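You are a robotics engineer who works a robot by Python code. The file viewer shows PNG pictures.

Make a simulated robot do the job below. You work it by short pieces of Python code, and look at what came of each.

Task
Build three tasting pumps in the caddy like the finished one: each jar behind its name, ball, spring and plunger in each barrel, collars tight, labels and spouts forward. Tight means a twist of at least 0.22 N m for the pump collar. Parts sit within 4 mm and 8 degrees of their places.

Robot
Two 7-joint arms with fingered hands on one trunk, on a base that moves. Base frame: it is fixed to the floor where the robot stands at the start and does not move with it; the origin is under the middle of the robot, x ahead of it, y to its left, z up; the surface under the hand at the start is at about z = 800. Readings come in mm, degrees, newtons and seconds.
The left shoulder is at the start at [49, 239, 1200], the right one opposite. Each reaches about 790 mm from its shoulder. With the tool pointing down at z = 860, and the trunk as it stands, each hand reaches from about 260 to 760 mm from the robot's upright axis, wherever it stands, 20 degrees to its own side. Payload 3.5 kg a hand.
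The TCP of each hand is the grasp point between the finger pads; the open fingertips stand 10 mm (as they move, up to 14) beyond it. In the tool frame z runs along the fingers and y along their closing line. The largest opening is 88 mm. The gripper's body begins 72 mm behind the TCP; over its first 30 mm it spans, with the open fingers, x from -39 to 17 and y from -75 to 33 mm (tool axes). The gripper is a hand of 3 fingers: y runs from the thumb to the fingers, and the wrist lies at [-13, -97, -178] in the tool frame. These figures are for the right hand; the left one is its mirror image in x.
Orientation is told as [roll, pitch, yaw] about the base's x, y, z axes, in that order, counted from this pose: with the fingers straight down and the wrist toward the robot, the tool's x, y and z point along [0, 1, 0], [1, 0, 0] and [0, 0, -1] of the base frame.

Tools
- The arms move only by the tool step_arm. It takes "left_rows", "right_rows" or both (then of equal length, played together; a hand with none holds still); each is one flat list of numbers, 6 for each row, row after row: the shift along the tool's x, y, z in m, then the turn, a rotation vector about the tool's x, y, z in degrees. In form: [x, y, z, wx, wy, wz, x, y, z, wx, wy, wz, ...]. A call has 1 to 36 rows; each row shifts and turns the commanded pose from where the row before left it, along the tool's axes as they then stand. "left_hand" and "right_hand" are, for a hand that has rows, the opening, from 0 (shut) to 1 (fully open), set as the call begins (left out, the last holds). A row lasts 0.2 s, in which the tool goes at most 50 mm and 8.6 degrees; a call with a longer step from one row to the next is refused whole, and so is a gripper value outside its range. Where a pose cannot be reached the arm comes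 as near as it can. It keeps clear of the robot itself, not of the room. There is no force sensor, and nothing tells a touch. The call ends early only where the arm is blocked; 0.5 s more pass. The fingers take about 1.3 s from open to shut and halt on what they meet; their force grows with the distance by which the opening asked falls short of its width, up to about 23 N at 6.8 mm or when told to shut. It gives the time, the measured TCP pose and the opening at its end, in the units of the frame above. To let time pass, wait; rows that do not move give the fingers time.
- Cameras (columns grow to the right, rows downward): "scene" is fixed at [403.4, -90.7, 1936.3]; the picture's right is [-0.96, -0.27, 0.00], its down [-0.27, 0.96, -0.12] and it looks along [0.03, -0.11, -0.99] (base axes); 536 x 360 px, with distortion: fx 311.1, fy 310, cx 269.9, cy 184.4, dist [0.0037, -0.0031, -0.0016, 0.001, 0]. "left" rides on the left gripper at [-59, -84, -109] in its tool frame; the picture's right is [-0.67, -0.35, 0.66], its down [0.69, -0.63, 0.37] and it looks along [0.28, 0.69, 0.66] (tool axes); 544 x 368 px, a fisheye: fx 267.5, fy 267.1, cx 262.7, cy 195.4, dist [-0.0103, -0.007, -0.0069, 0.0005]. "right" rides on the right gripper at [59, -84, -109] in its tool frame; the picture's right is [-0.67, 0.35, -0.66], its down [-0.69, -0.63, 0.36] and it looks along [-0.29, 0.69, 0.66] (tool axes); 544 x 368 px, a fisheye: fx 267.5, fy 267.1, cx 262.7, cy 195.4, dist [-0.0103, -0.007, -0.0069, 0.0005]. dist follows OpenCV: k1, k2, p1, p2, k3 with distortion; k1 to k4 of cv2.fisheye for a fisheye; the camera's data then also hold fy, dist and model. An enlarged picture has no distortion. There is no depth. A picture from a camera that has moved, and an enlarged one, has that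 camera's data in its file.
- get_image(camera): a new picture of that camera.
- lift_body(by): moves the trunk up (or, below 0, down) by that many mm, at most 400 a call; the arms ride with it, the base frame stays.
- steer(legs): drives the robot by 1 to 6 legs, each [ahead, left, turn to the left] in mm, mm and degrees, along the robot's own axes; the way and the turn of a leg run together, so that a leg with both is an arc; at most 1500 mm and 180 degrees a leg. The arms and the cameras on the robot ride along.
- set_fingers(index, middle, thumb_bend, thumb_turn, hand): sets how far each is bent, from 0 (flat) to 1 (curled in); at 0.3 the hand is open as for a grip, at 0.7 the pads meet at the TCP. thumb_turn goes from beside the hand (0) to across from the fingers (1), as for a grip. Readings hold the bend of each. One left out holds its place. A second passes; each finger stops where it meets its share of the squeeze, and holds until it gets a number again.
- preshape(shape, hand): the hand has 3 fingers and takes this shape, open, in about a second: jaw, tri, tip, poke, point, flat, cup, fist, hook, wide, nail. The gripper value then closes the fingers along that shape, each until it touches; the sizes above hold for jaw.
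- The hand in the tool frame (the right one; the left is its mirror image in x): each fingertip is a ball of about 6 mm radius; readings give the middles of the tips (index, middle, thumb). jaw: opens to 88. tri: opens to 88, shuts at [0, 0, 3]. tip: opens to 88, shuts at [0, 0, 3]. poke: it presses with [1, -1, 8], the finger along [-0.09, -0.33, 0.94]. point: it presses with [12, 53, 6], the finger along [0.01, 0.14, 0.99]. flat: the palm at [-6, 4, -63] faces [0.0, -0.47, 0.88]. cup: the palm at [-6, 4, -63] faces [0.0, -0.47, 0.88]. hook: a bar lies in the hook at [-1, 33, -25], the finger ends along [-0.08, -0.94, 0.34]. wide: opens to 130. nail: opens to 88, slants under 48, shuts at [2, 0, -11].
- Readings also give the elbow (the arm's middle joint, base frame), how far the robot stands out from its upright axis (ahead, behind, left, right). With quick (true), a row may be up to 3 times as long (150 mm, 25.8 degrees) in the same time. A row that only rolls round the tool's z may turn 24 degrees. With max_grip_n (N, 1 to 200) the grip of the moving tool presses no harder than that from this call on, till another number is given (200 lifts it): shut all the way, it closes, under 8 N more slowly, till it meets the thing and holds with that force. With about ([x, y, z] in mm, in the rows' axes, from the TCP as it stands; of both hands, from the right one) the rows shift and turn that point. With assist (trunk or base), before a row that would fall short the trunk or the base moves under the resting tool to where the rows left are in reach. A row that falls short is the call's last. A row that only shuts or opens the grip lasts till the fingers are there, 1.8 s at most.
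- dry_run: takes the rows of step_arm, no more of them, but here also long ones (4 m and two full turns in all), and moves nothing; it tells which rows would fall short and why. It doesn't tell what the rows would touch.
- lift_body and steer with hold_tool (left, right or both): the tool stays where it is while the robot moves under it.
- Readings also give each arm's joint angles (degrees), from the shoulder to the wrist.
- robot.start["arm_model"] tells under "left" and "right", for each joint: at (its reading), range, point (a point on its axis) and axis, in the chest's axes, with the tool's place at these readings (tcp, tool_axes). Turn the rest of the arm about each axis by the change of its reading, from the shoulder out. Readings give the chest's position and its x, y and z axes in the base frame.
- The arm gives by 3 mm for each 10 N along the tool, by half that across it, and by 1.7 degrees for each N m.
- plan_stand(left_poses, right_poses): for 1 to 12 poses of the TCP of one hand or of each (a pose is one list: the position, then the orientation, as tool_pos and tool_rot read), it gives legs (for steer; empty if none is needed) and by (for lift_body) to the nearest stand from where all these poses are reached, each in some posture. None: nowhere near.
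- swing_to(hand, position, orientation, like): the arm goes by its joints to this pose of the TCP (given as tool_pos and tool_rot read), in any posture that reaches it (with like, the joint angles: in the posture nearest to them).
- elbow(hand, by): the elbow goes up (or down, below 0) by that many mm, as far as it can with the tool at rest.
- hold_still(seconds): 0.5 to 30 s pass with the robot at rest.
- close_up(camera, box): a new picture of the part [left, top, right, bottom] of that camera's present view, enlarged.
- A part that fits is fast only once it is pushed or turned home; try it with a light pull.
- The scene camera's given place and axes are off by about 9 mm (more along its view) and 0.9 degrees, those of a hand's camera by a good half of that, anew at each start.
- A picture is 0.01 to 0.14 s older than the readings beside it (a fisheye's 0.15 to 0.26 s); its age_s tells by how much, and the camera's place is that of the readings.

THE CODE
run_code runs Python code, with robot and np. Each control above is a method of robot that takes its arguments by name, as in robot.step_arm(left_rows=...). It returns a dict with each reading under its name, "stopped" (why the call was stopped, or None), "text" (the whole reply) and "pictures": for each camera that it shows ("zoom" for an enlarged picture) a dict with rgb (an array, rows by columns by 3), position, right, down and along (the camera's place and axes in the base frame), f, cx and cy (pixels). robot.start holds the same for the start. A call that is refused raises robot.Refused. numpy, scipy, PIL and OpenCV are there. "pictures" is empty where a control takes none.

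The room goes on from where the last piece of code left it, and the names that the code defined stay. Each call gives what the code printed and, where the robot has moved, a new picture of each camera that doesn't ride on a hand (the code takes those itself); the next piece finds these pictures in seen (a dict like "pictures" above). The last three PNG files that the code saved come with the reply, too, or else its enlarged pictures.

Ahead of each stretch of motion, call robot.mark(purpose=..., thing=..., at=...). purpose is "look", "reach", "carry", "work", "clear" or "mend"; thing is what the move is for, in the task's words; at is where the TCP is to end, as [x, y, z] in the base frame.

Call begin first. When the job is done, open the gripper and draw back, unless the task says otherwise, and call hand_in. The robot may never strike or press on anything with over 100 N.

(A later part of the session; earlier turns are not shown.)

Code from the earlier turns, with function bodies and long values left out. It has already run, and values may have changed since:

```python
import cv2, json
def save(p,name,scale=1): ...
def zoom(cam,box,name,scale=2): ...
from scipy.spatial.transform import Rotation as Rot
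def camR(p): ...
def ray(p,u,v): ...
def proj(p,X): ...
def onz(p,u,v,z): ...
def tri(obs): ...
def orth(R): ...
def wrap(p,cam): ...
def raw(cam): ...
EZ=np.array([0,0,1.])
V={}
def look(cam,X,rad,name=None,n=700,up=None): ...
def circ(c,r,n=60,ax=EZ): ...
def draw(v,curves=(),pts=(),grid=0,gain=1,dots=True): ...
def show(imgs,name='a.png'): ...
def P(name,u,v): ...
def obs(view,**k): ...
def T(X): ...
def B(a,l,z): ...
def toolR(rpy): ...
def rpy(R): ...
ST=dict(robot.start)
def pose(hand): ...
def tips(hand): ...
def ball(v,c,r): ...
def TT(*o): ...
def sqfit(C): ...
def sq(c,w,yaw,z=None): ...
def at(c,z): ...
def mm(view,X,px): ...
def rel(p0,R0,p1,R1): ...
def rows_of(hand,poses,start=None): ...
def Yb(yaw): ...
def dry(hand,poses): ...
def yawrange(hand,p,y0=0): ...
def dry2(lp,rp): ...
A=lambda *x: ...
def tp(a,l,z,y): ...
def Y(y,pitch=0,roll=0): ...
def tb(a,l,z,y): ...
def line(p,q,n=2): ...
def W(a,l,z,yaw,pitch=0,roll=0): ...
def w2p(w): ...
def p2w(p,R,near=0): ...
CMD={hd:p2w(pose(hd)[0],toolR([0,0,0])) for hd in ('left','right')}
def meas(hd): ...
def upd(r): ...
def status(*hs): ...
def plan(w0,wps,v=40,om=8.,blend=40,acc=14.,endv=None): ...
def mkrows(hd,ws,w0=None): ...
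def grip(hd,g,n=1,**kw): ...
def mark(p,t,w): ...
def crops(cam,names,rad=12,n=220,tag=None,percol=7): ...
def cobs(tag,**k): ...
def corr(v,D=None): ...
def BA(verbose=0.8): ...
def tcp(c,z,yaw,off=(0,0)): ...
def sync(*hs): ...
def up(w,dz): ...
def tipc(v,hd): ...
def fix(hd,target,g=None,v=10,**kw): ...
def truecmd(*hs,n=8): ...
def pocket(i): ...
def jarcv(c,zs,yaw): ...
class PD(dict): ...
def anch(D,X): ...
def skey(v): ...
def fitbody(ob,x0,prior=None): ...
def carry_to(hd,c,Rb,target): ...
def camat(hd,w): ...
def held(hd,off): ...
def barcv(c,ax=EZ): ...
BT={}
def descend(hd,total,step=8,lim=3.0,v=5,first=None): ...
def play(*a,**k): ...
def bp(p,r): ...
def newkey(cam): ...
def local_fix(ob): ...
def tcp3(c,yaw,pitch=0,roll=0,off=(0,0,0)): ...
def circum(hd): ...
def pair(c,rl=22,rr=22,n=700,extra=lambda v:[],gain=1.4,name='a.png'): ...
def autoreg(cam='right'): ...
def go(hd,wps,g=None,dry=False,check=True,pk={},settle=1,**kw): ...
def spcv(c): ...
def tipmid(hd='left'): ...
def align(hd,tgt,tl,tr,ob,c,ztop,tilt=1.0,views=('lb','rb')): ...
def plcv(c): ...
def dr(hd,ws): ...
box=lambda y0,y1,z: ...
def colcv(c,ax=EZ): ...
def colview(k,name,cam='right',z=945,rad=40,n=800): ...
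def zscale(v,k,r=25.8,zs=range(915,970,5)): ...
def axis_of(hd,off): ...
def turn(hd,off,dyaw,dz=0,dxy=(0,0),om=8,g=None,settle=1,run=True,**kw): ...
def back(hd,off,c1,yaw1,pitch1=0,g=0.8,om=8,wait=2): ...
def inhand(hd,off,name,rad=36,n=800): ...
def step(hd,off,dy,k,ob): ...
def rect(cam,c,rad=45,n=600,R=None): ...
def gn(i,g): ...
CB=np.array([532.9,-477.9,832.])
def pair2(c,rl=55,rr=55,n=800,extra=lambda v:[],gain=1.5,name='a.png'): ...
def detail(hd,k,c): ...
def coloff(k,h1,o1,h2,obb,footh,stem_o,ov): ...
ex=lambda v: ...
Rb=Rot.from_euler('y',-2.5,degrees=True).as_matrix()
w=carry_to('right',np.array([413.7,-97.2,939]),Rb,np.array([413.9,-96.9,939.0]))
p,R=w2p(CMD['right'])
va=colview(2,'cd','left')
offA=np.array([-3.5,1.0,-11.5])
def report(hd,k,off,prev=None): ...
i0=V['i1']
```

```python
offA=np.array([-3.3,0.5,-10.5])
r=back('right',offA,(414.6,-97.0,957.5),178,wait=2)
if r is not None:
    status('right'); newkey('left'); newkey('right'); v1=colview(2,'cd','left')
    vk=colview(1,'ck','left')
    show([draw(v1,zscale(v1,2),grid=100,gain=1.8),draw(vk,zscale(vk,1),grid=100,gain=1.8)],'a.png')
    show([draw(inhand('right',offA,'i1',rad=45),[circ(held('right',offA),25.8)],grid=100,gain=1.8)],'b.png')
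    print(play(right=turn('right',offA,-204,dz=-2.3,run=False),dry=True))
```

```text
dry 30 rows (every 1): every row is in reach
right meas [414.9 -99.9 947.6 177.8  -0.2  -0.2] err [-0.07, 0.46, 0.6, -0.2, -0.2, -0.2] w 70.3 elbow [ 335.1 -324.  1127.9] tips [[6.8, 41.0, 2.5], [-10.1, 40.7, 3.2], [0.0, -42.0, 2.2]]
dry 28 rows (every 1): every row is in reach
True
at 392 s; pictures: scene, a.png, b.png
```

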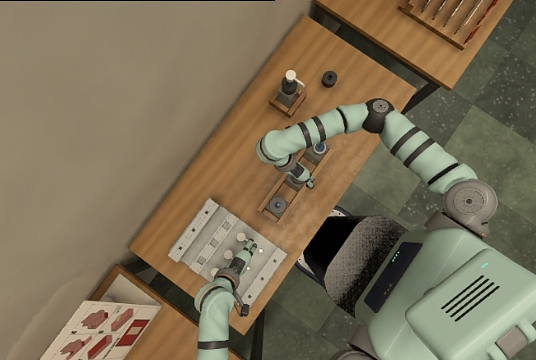

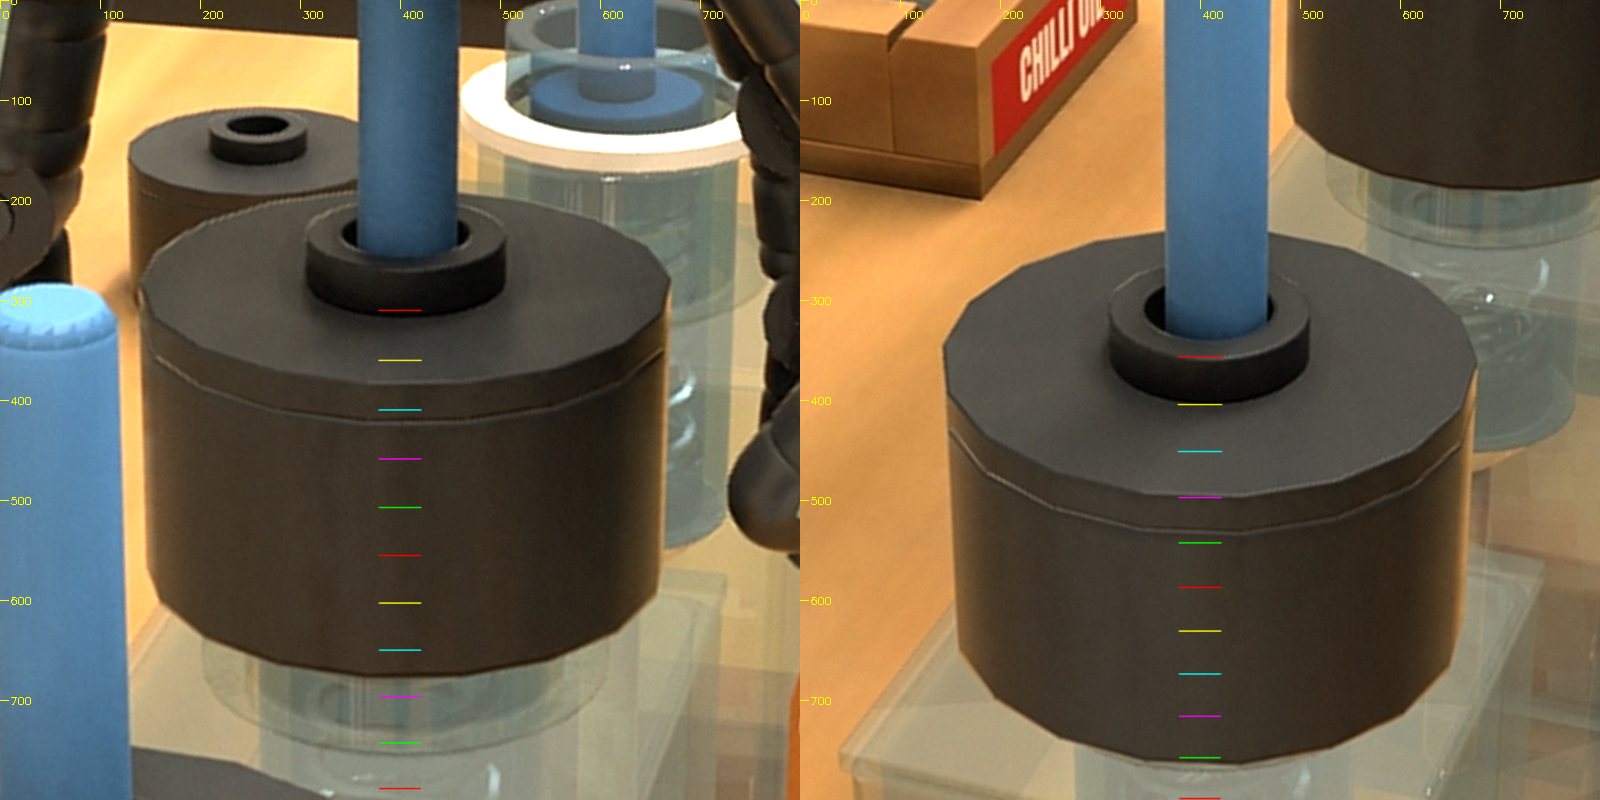

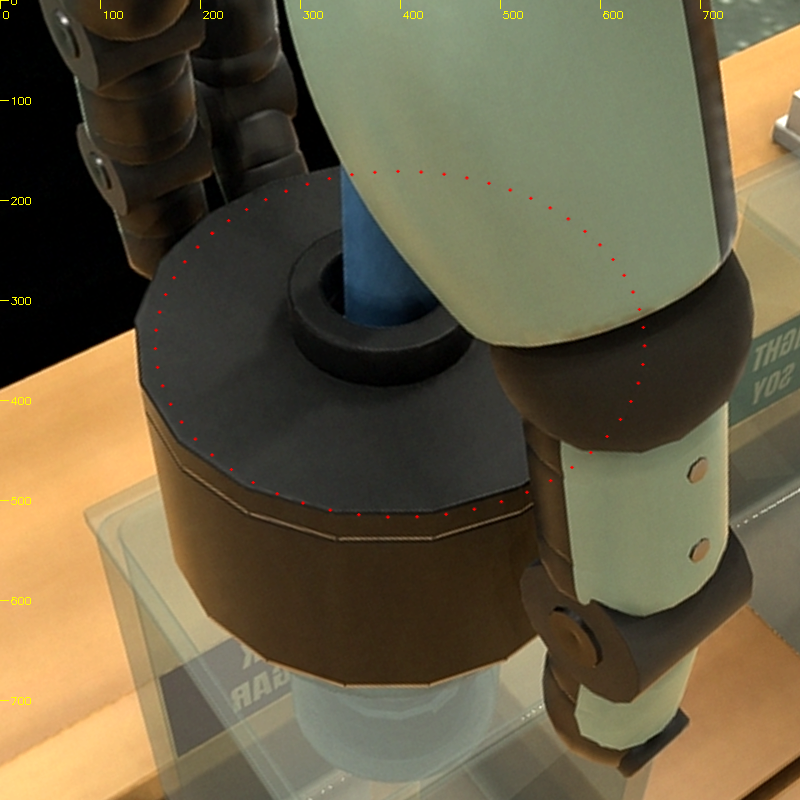

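```python
grip('right',42.5/88,n=3)
turn('right',offA,-204,dz=-2.3,settle=1); status('right'); newkey('left'); vb=report('right',2,offA,v1)
import shutil; shutil.copy('a.png','b.png')
r=back('right',offA,(414.6,-97.0,955.2),178,wait=2)
if r is not None:
    newkey('left'); v1=colview(2,'cd','left')
    grip('right',42.5/88,n=3)
    ws=turn('right',offA,-204,dz=-2.3,settle=2,run=False)
    if play(right=ws,dry=True): play(right=ws)
    status('right'); newkey('left'); newkey('right'); vb=report('right',2,offA,v1)
```

```text
right meas [415.  -95.5 944.9 -26.1   0.   -0.1] err [-0.61, -1.64, 0.2, -0.1, 0.0, -0.1] w 44.4 elbow [ 321.8 -348.1 1112.2] tips [[4.2, 28.1, 3.9], [-8.4, 29.3, 2.7], [-0.2, -29.0, 2.7]]
dry 30 rows (every 1): every row is in reach
dry 29 rows (every 1): every row is in reach
right meas [417.2 -92.  941.3 -26.2  -0.2   0.3] err [1.62, 1.85, -1.1, -0.2, -0.2, 0.3] w 43.7 elbow [ 327.4 -349.5 1127.5] tips [[5.7, 26.5, 2.6], [-8.4, 25.9, 2.8], [-0.2, -31.8, 3.6]]
at 414 s; pictures: scene, b.png, a.png
```

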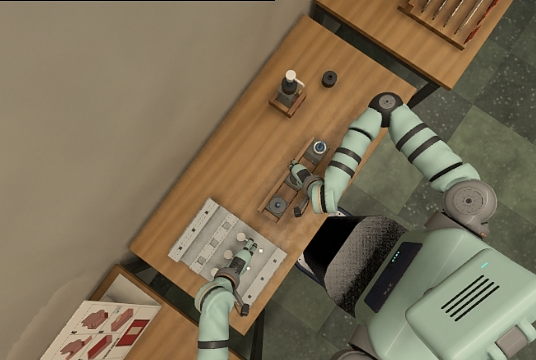

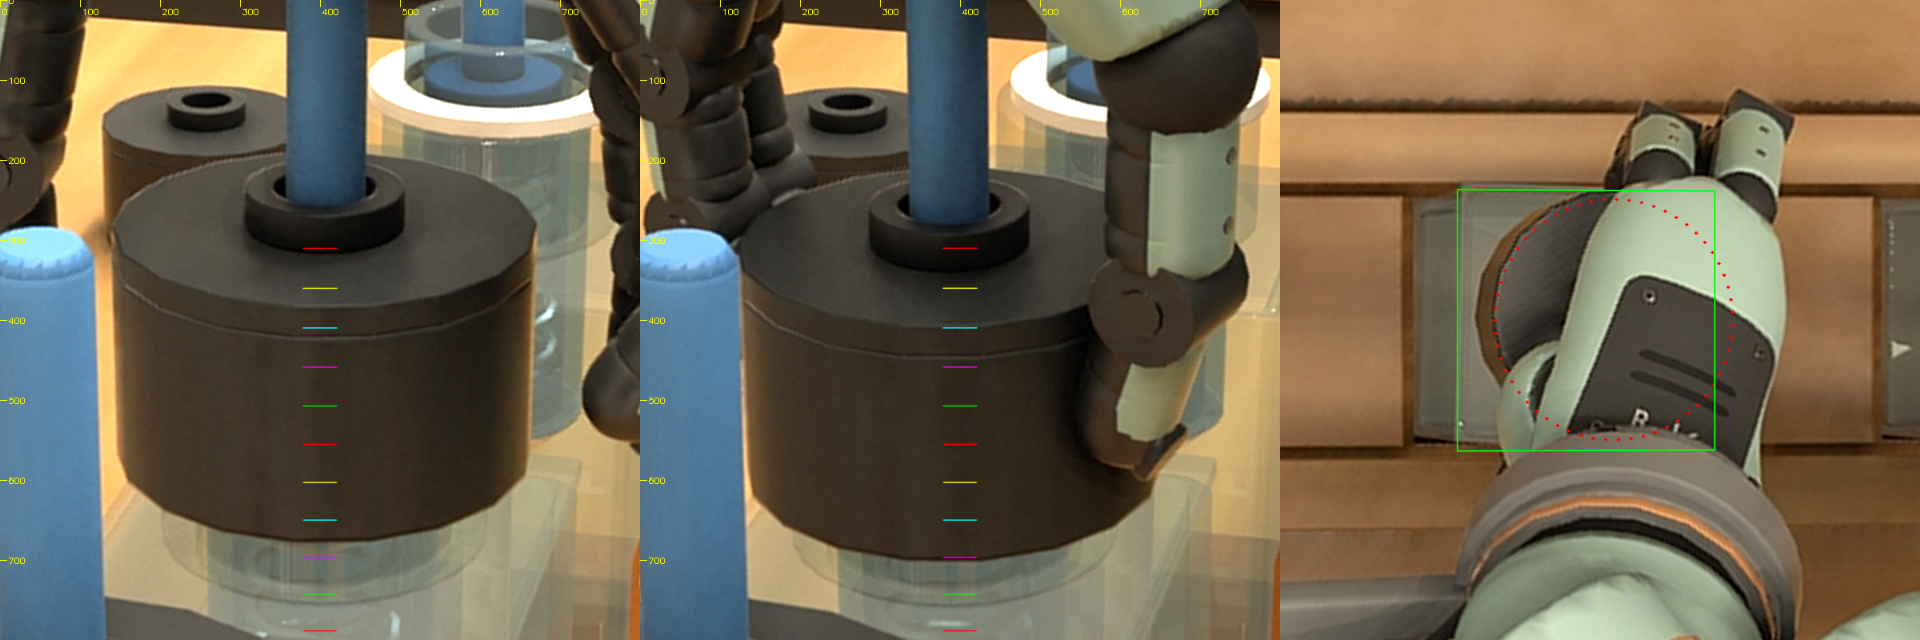

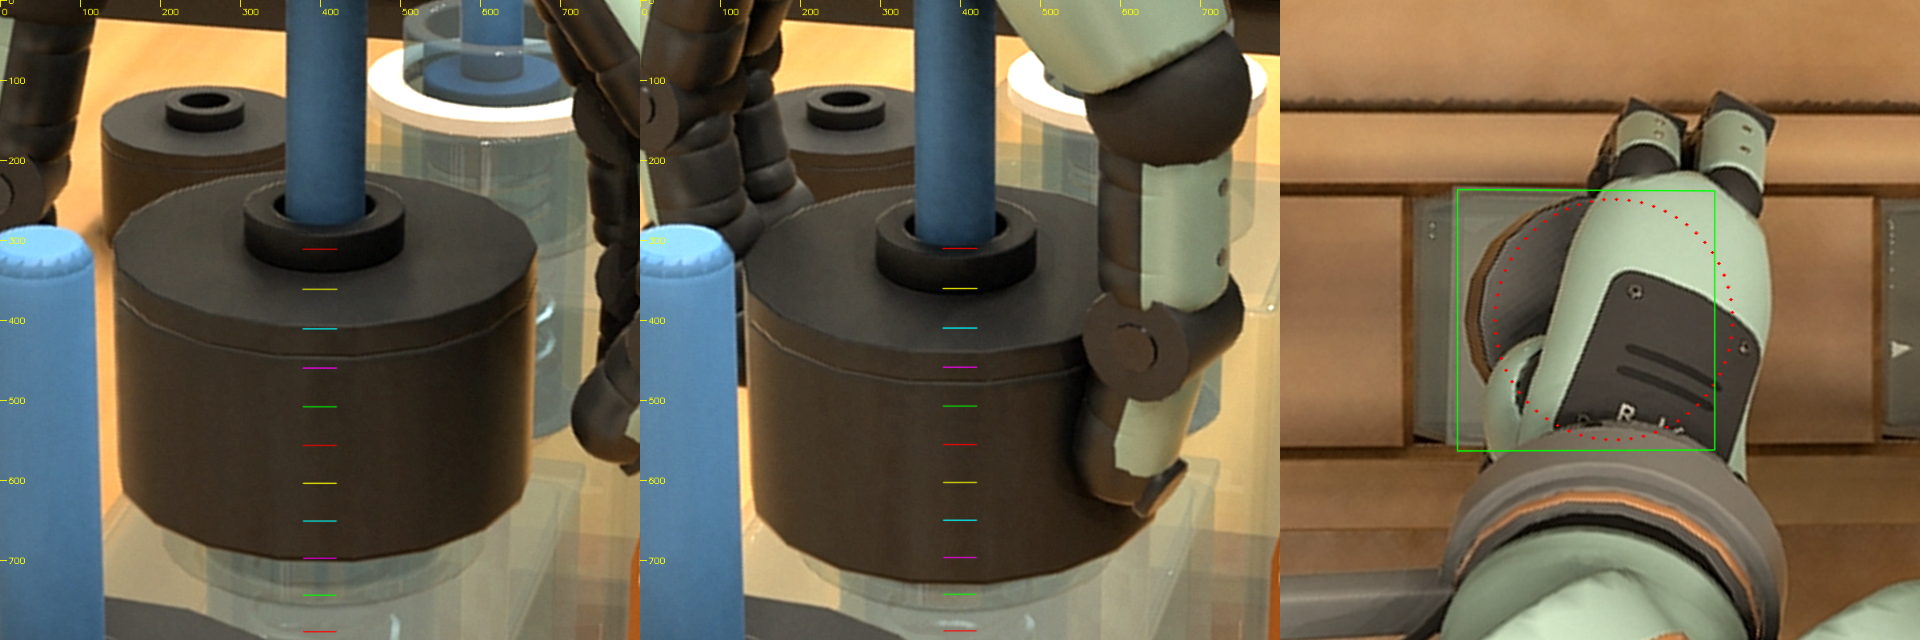

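```python
r=back('right',offA,(414.3,-97.5,952.8),184,wait=2)
if r is not None:
    newkey('left'); v1=colview(2,'cd','left')
    grip('right',0.3,n=4); status('right')
    ws=turn('right',offA,-140,dz=-1.6,settle=1,run=False)
    if play(right=ws,dry=True): play(right=ws)
    status('right'); newkey('left'); newkey('right'); vb=report('right',2,offA,v1)
    show([draw(inhand('right',offA,'i1'),grid=100,gain=1.8)],'b.png')
```

```text
dry 31 rows (every 1): every row is in reach
right meas [415.7 -99.2 940.9 183.9  -0.1  -0.2] err [0.72, 1.53, -1.4, -0.1, -0.1, -0.2] w 38.7 elbow [ 343.1 -315.  1152.5] tips [[5.4, 25.9, 2.7], [-8.8, 26.1, 3.4], [-0.1, -30.3, 3.5]]
dry 20 rows (every 1): every row is in reach
right meas [414.5 -94.2 939.7  43.8   0.    0.1] err [2.89, 1.24, -1.0, -0.2, 0.0, 0.1] w 37.0 elbow [ 259.1 -444.6 1123.3] tips [[4.2, 25.6, 4.3], [-10.0, 25.8, 3.4], [1.0, -30.6, 3.1]]
at 427 s; pictures: scene, a.png, b.png
```

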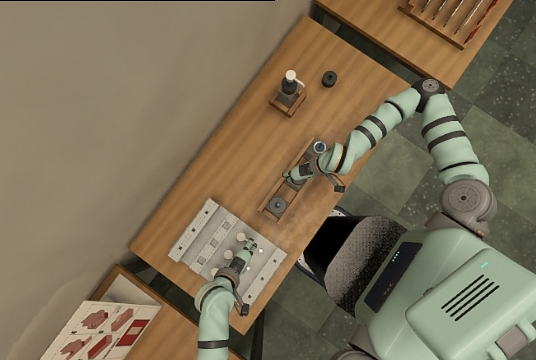

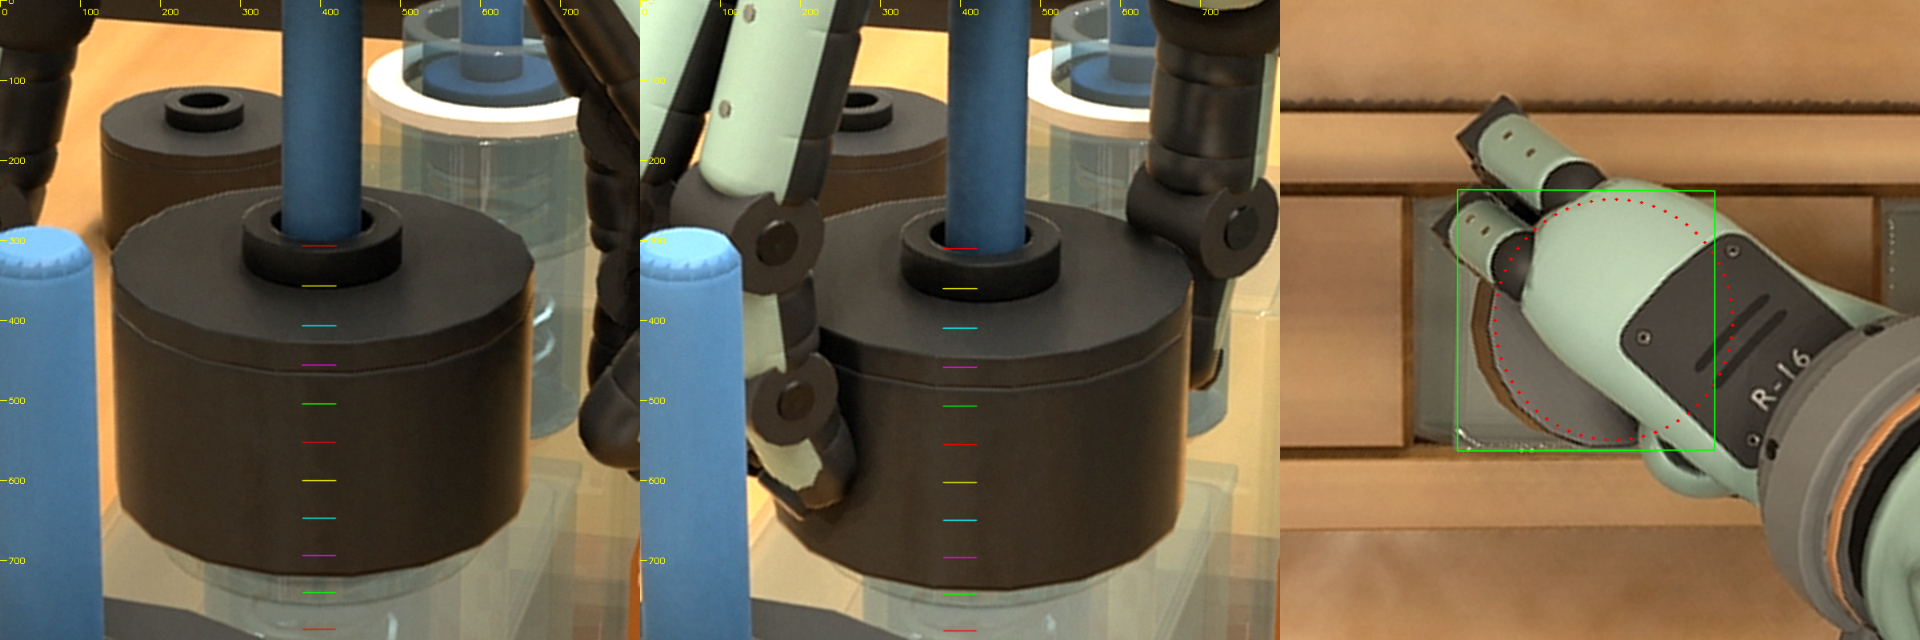

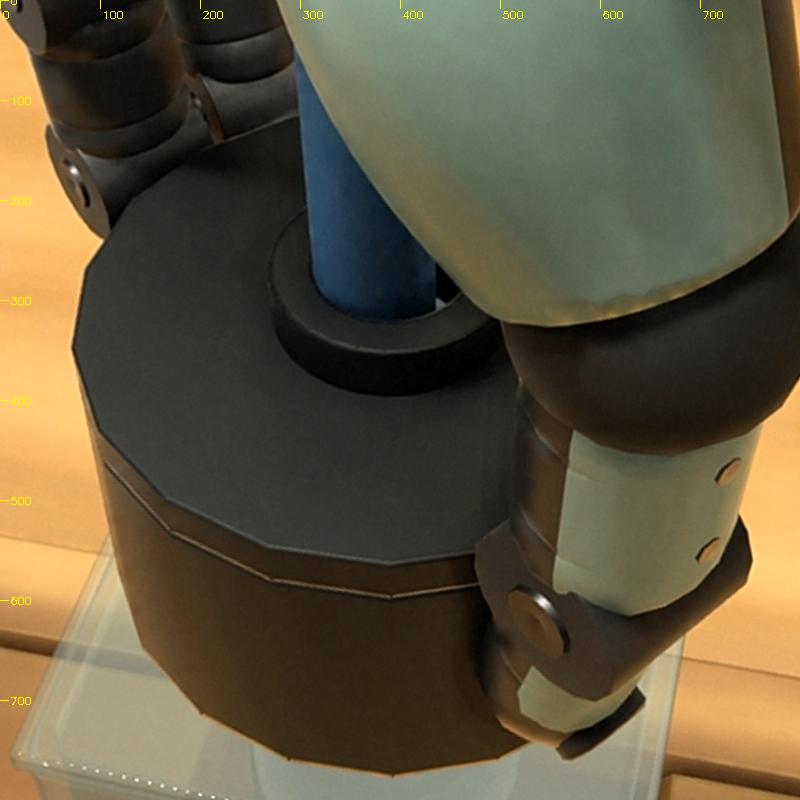

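```python
def tighten(hd,off,ymin,st=13,dxy=(0,0)):
    while CMD[hd][3]-st>=ymin:
        r=turn(hd,off,-st,om=7,settle=0,dxy=dxy); dxy=(0,0); e=(meas(hd)-CMD[hd]); t=ST[hd+'_fingertips']
        print('yaw',round(CMD[hd][3]),'give',round(e[3],2),'thumb',t[2],'w',ST[hd+'_width'])
        if r.get('stopped') or e[3]>=0.6 or abs(t[2][0])>3.8: return True
    return False
i0=V['i1']
print(tighten('right',offA,-30,dxy=(1.0,0)))
newkey('left'); newkey('right'); vb=report('right',2,offA,vb)
show([draw(i0,grid=100,gain=1.8),draw(inhand('right',offA,'i1'),grid=100,gain=1.8)],'b.png')
```

```text
yaw 31 give -0.4 thumb [-0.5, -30.4, 2.8] w 36.1
yaw 18 give -0.2 thumb [-2.7, -29.6, 3.5] w 35.9
yaw 5 give 0.6 thumb [-5.3, -30.2, 1.5] w 35.7
True
at 430 s; pictures: scene, a.png, b.png
```

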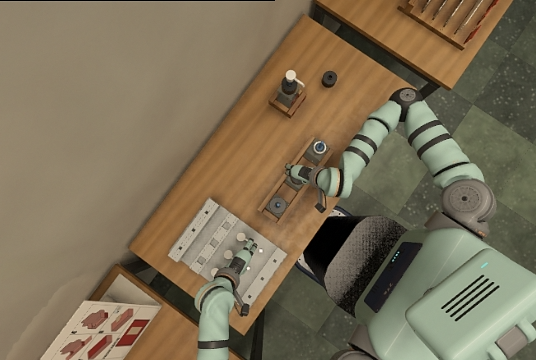

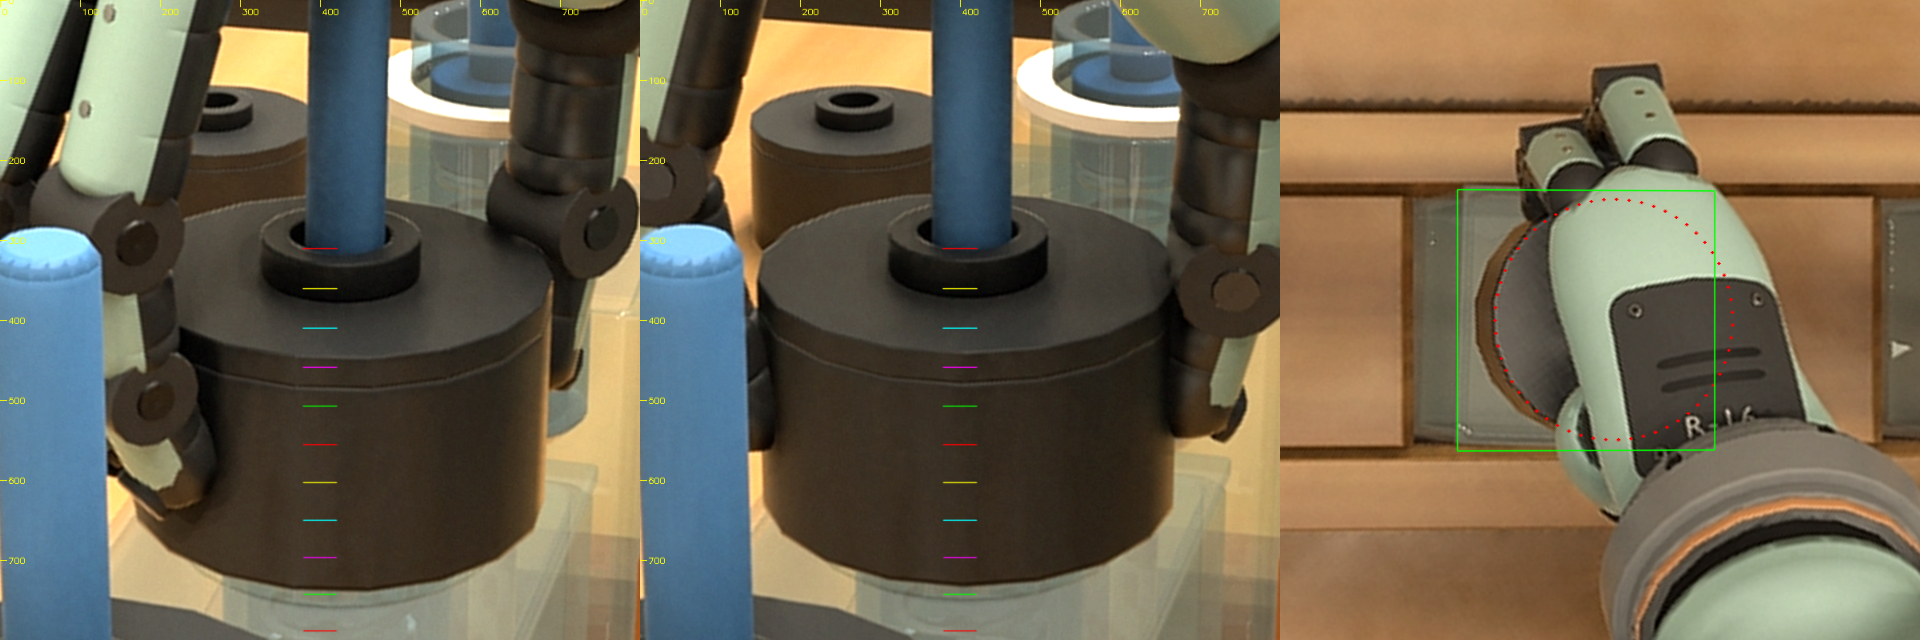

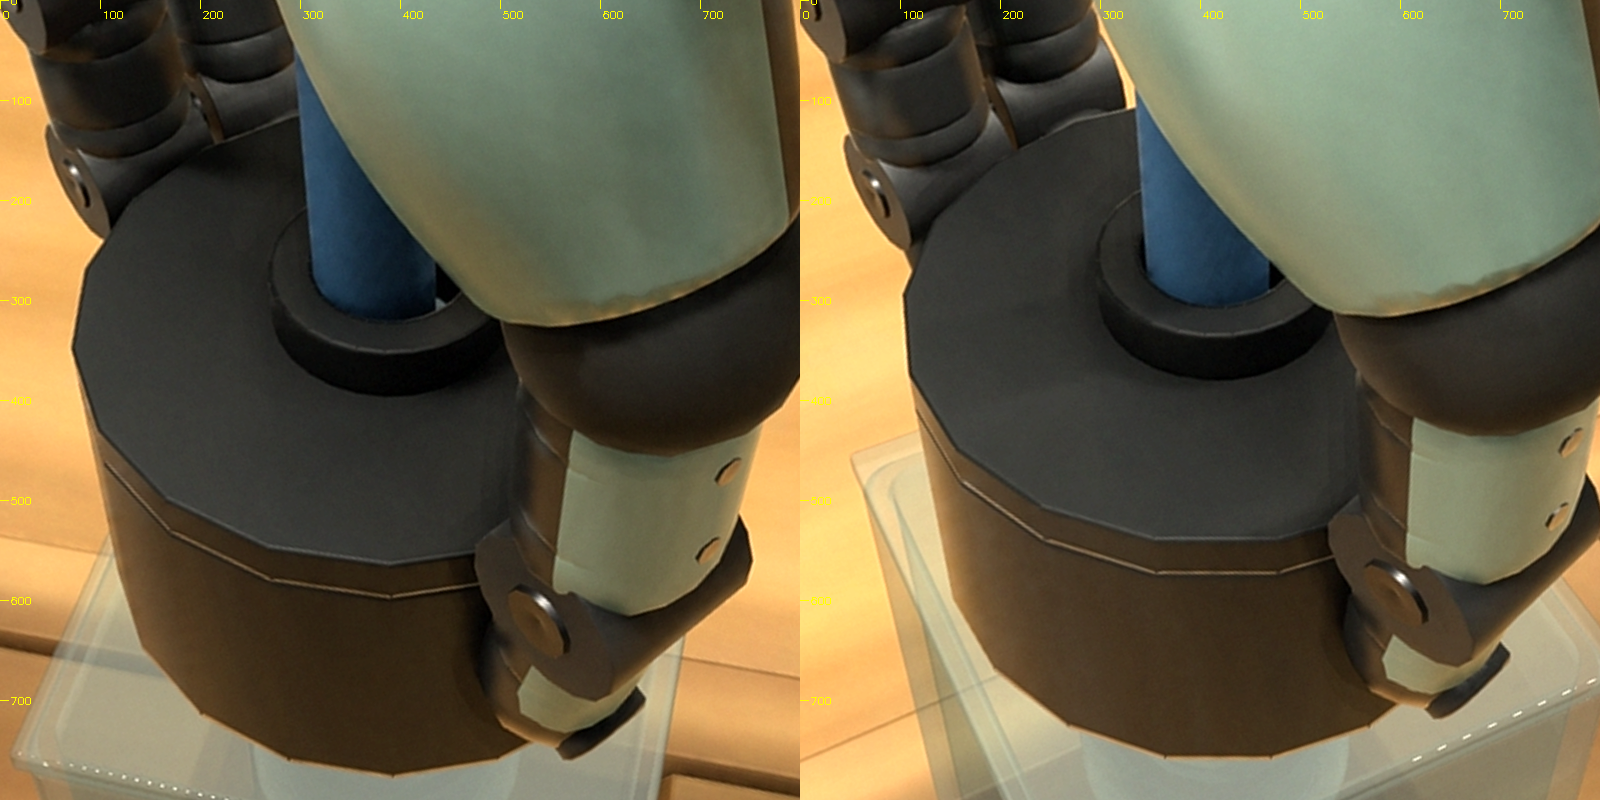

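```python
w0=CMD['right'].copy(); l0=w0.copy(); l0[3]+=6
g=tcp3(CB+[0.8,0.8,-13],48,0,0,(-2,0,3)); print(g)
p1=up(l0,88); p2=W(480,-360,1022,35); p3=up(g,90)
ws=plan(l0,[(p1,25),(p2,45),(p3,40),(up(g,50),22),(up(g,29),12)],blend=[20,60,40,10]); ws+=[ws[-1]]*2
if play(right=[l0]*3+ws,dry=True):
    mark('clear','collar',p1); play(right=[l0]*3,rh=0.75)
    mark('reach','collar',g); play(right=ws); status('right')
    pair2(B(*CB)+5*EZ,extra=lambda v:colcv(B(*CB))+tipc(v,'right'))
    show([draw(look('scene',B(*CB),60,n=600),colcv(B(*CB))+[ball(look('scene',B(*CB),60,n=600),q,6) for q in tips('right')],gain=1.3),look('scene',B(414,-95,900),190,n=600)],'b.png')
```

```text
[ 532.2 -475.8  822.    48.     0.     0. ]
dry 23 rows (every 1): every row is in reach
right meas [ 532.3 -476.5  848.7   47.8   -0.3    0.2] err [0.07, -0.77, -2.3, -0.2, -0.3, 0.2] w 65.9 elbow [ 204.4 -475.7 1089.4] tips [[4.8, 39.8, 4.1], [-8.6, 39.7, 3.6], [0.4, -40.0, 1.7]]
at 437 s; pictures: scene, a.png, b.png
```

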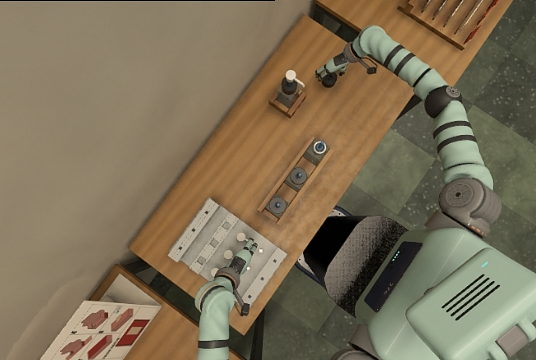

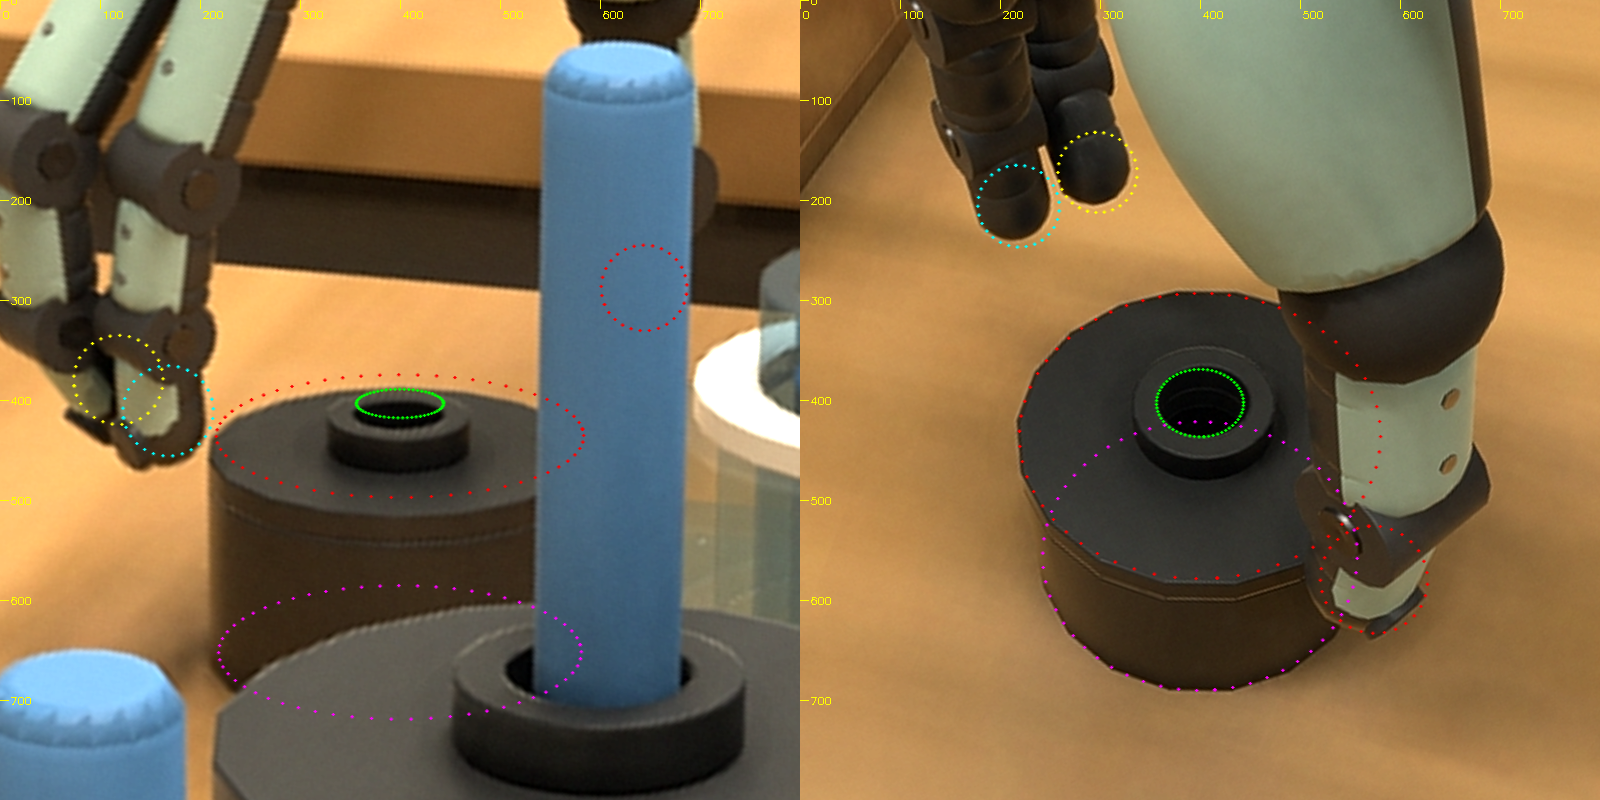

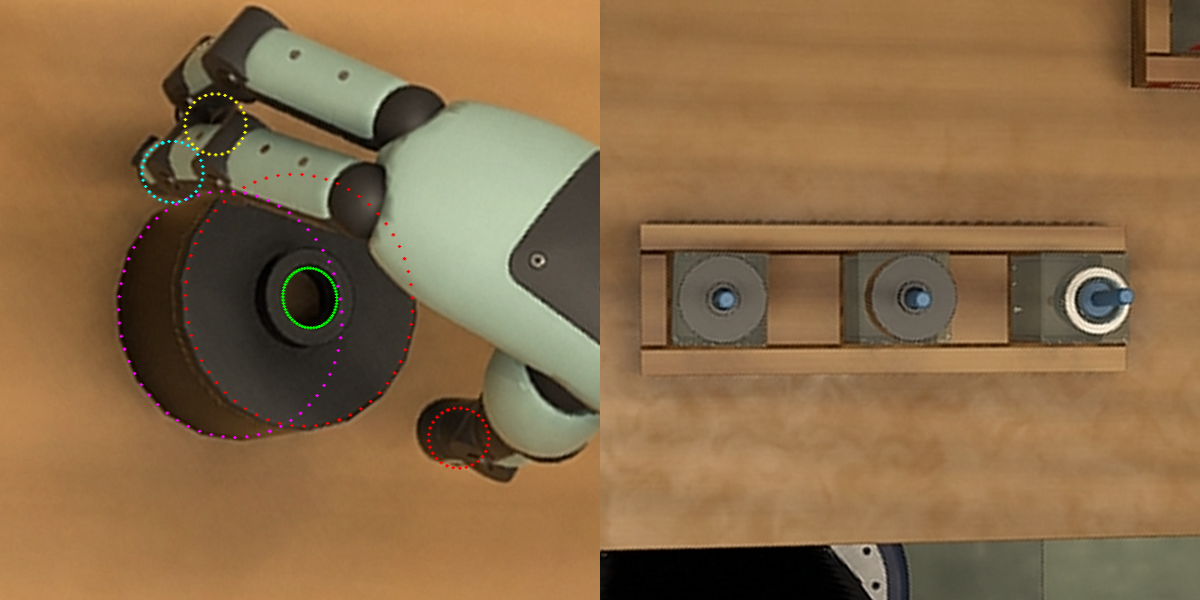

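```python
w=g.copy(); w[:3]+=[-0.3,0.2,0.8]
go('right',[(up(w,18),8),(w,8)],settle=0,check=False,pk=dict(blend=4))
grip('right',42.5/88,n=3); status('right')
pair2(B(*CB)-5*EZ,extra=lambda v:colcv(B(*CB))+tipc(v,'right'))
c3=B(*BT[3]); s3=look('scene',c3,45,'s3',n=800); l3=look('left',c3+10*EZ,50,'l3',n=800)
e3=[circ(c3-10*EZ,20.5),circ(c3,15),circ(c3+52.5*EZ,5),circ(c3-31.8*EZ,20.5)]
show([draw(s3,e3,grid=100,gain=1.2),draw(l3,e3,grid=100,gain=1.2)],'b.png')
```

```text
right meas [ 532.7 -473.5  821.5   47.8   -0.3    0.2] err [0.75, 2.05, -1.3, -0.2, -0.3, 0.2] w 44.3 elbow [ 210.9 -463.4 1075.6] tips [[5.6, 27.5, 3.7], [-9.6, 29.1, 3.4], [0.0, -30.3, 3.2]]
at 439 s; pictures: scene, a.png, b.png
```

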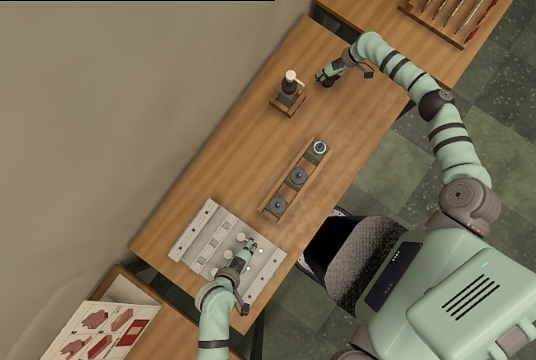

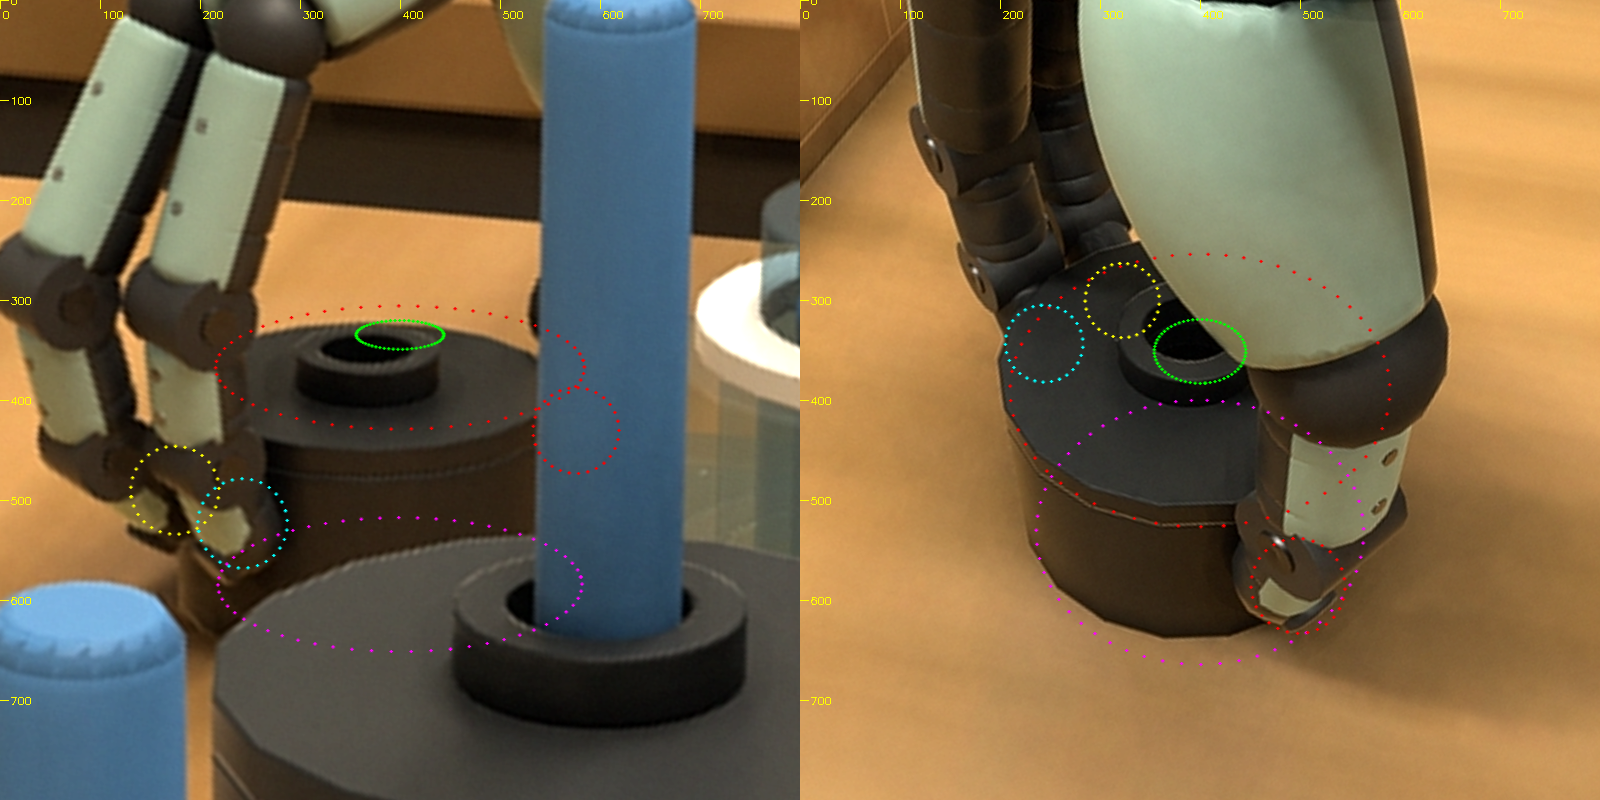

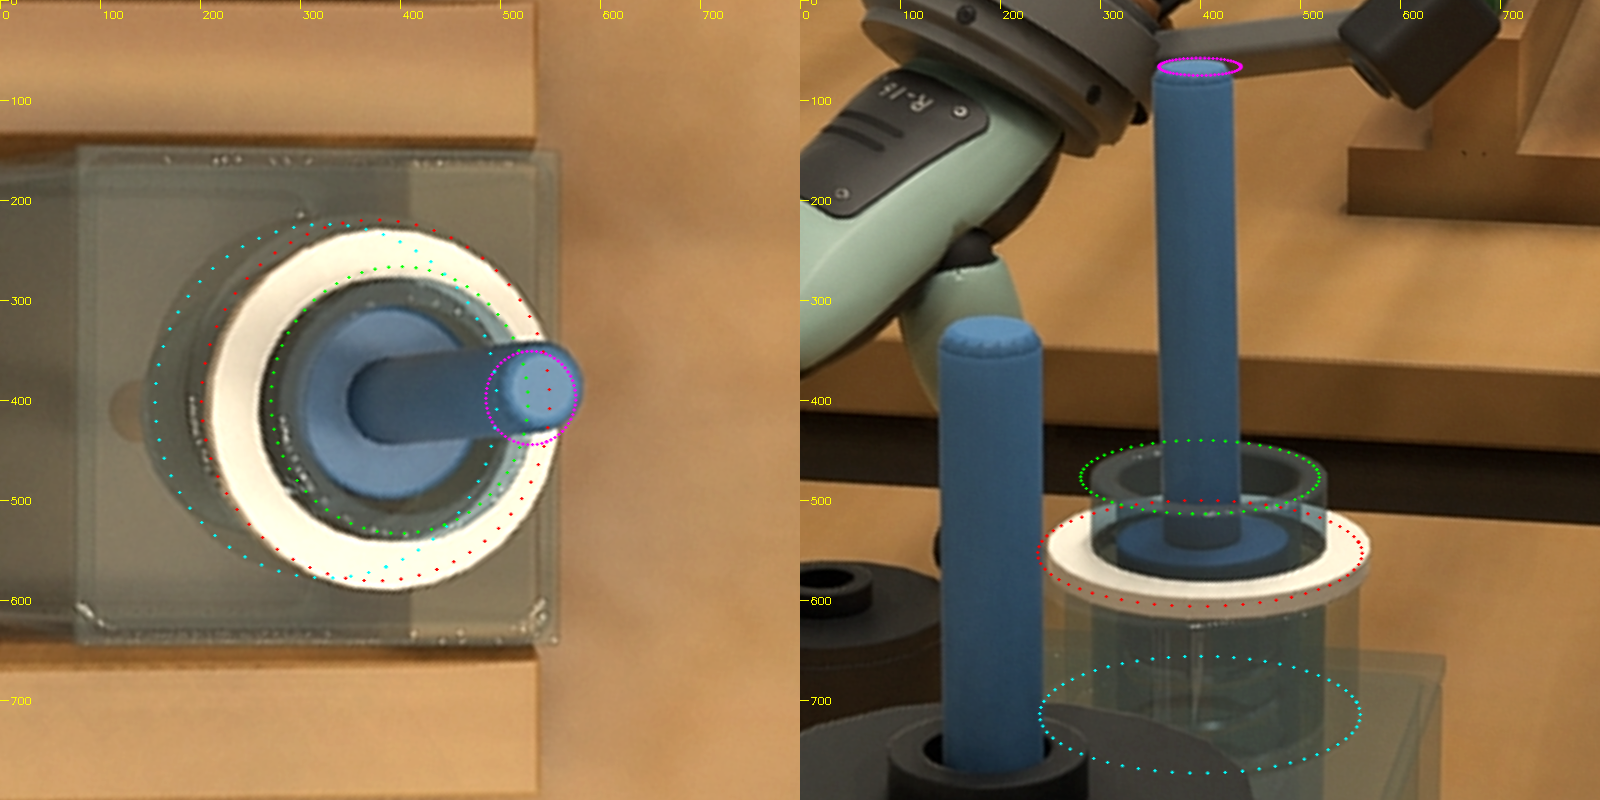

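```python
offB=np.array([-2.5,0.5,-10.5]); ST3=np.array([415.0,-213.1,1000.])
w0=CMD['right'].copy(); m0=up(w0,30); m1=up(w0,185); m1[:2]+=[-55,60]; m1[3]+=35
for y0 in (150,142):
    hv=tcp3(ST3+[-0.5,-1.5,39],y0,0,0,offB); m2=up(hv,18)
    ws=plan(w0,[(m0,20),(m1,40),(m2,40),(hv,8)],blend=[15,60,14])[::-3][::-1]
    ys=list(range(y0,-41,-20))+[-45,-55]+list(range(0,151,50))+[170,180,190]
    sw=[tcp3(ST3+[0,0,-45],y,0,0,offB) for y in ys]
    print(y0,len(ws)+1,ys,dr('right',ws+[up(hv,-40)]+sw)[:250])
```

```text
150 7 [150, 130, 110, 90, 70, 50, 30, 10, -10, -30, -45, -55, 0, 50, 100, 150, 170, 180, 190] right hand would fall short: row 5, 6, 18, 19, 20 (row 5: joint 5 at its end (1 is at the shoulder); short by 56.0 mm and 18.0 degrees; another posture of the arm reaches the last pose; with assist the robot looks for a place from which the rows are 
142 7 [142, 122, 102, 82, 62, 42, 22, 2, -18, -38, -45, -55, 0, 50, 100, 150, 170, 180, 190] right hand would fall short: row 5, 19, 20 (row 5: joint 5 at its end (1 is at the shoulder); short by 23.0 mm and 6.0 degrees; another posture of the arm reaches the last pose; with assist the robot looks for a place from which the rows are in reach
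at 439 s; pictures: scene
```

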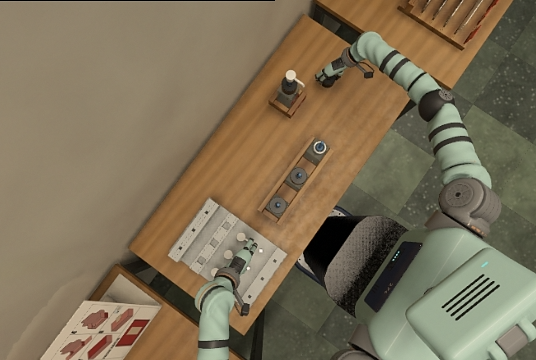

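```python
hv=tcp3(ST3+[-0.5,-1.5,39],130,0,0,offB); m2=up(hv,18)
mark('carry','collar',up(hv,-82))
r=go('right',[(m0,20),(m1,40),(m2,40),(hv,8)],settle=2,pk=dict(blend=[15,60,14]))
if r is not None:
    status('right'); c=held('right',offB)
    pair2(c-25*EZ,n=900,extra=lambda v:colcv(c)+[circ(B(*ST3),5)])
    detail('right',3,c)
    cc=B(415,-213.1,1039); show([draw(look('scene',cc,60,n=700),[circ(cc,25.8),circ(cc-30.7*EZ,25.8)],gain=1.5,grid=100)],'c.png')
```

```text
dry 17 rows (every 1): every row is in reach
right meas [ 414.7 -217.7 1027.6  129.8   -0.4   -0.1] err [1.76, -1.07, -0.9, -0.2, -0.4, -0.1] w 43.8 elbow [ 260.  -455.9 1153.4] tips [[4.3, 27.5, 3.0], [-8.8, 29.9, 2.8], [-0.8, -28.8, 3.6]]
at 444 s; pictures: scene, a.png, b.png, c.png
```

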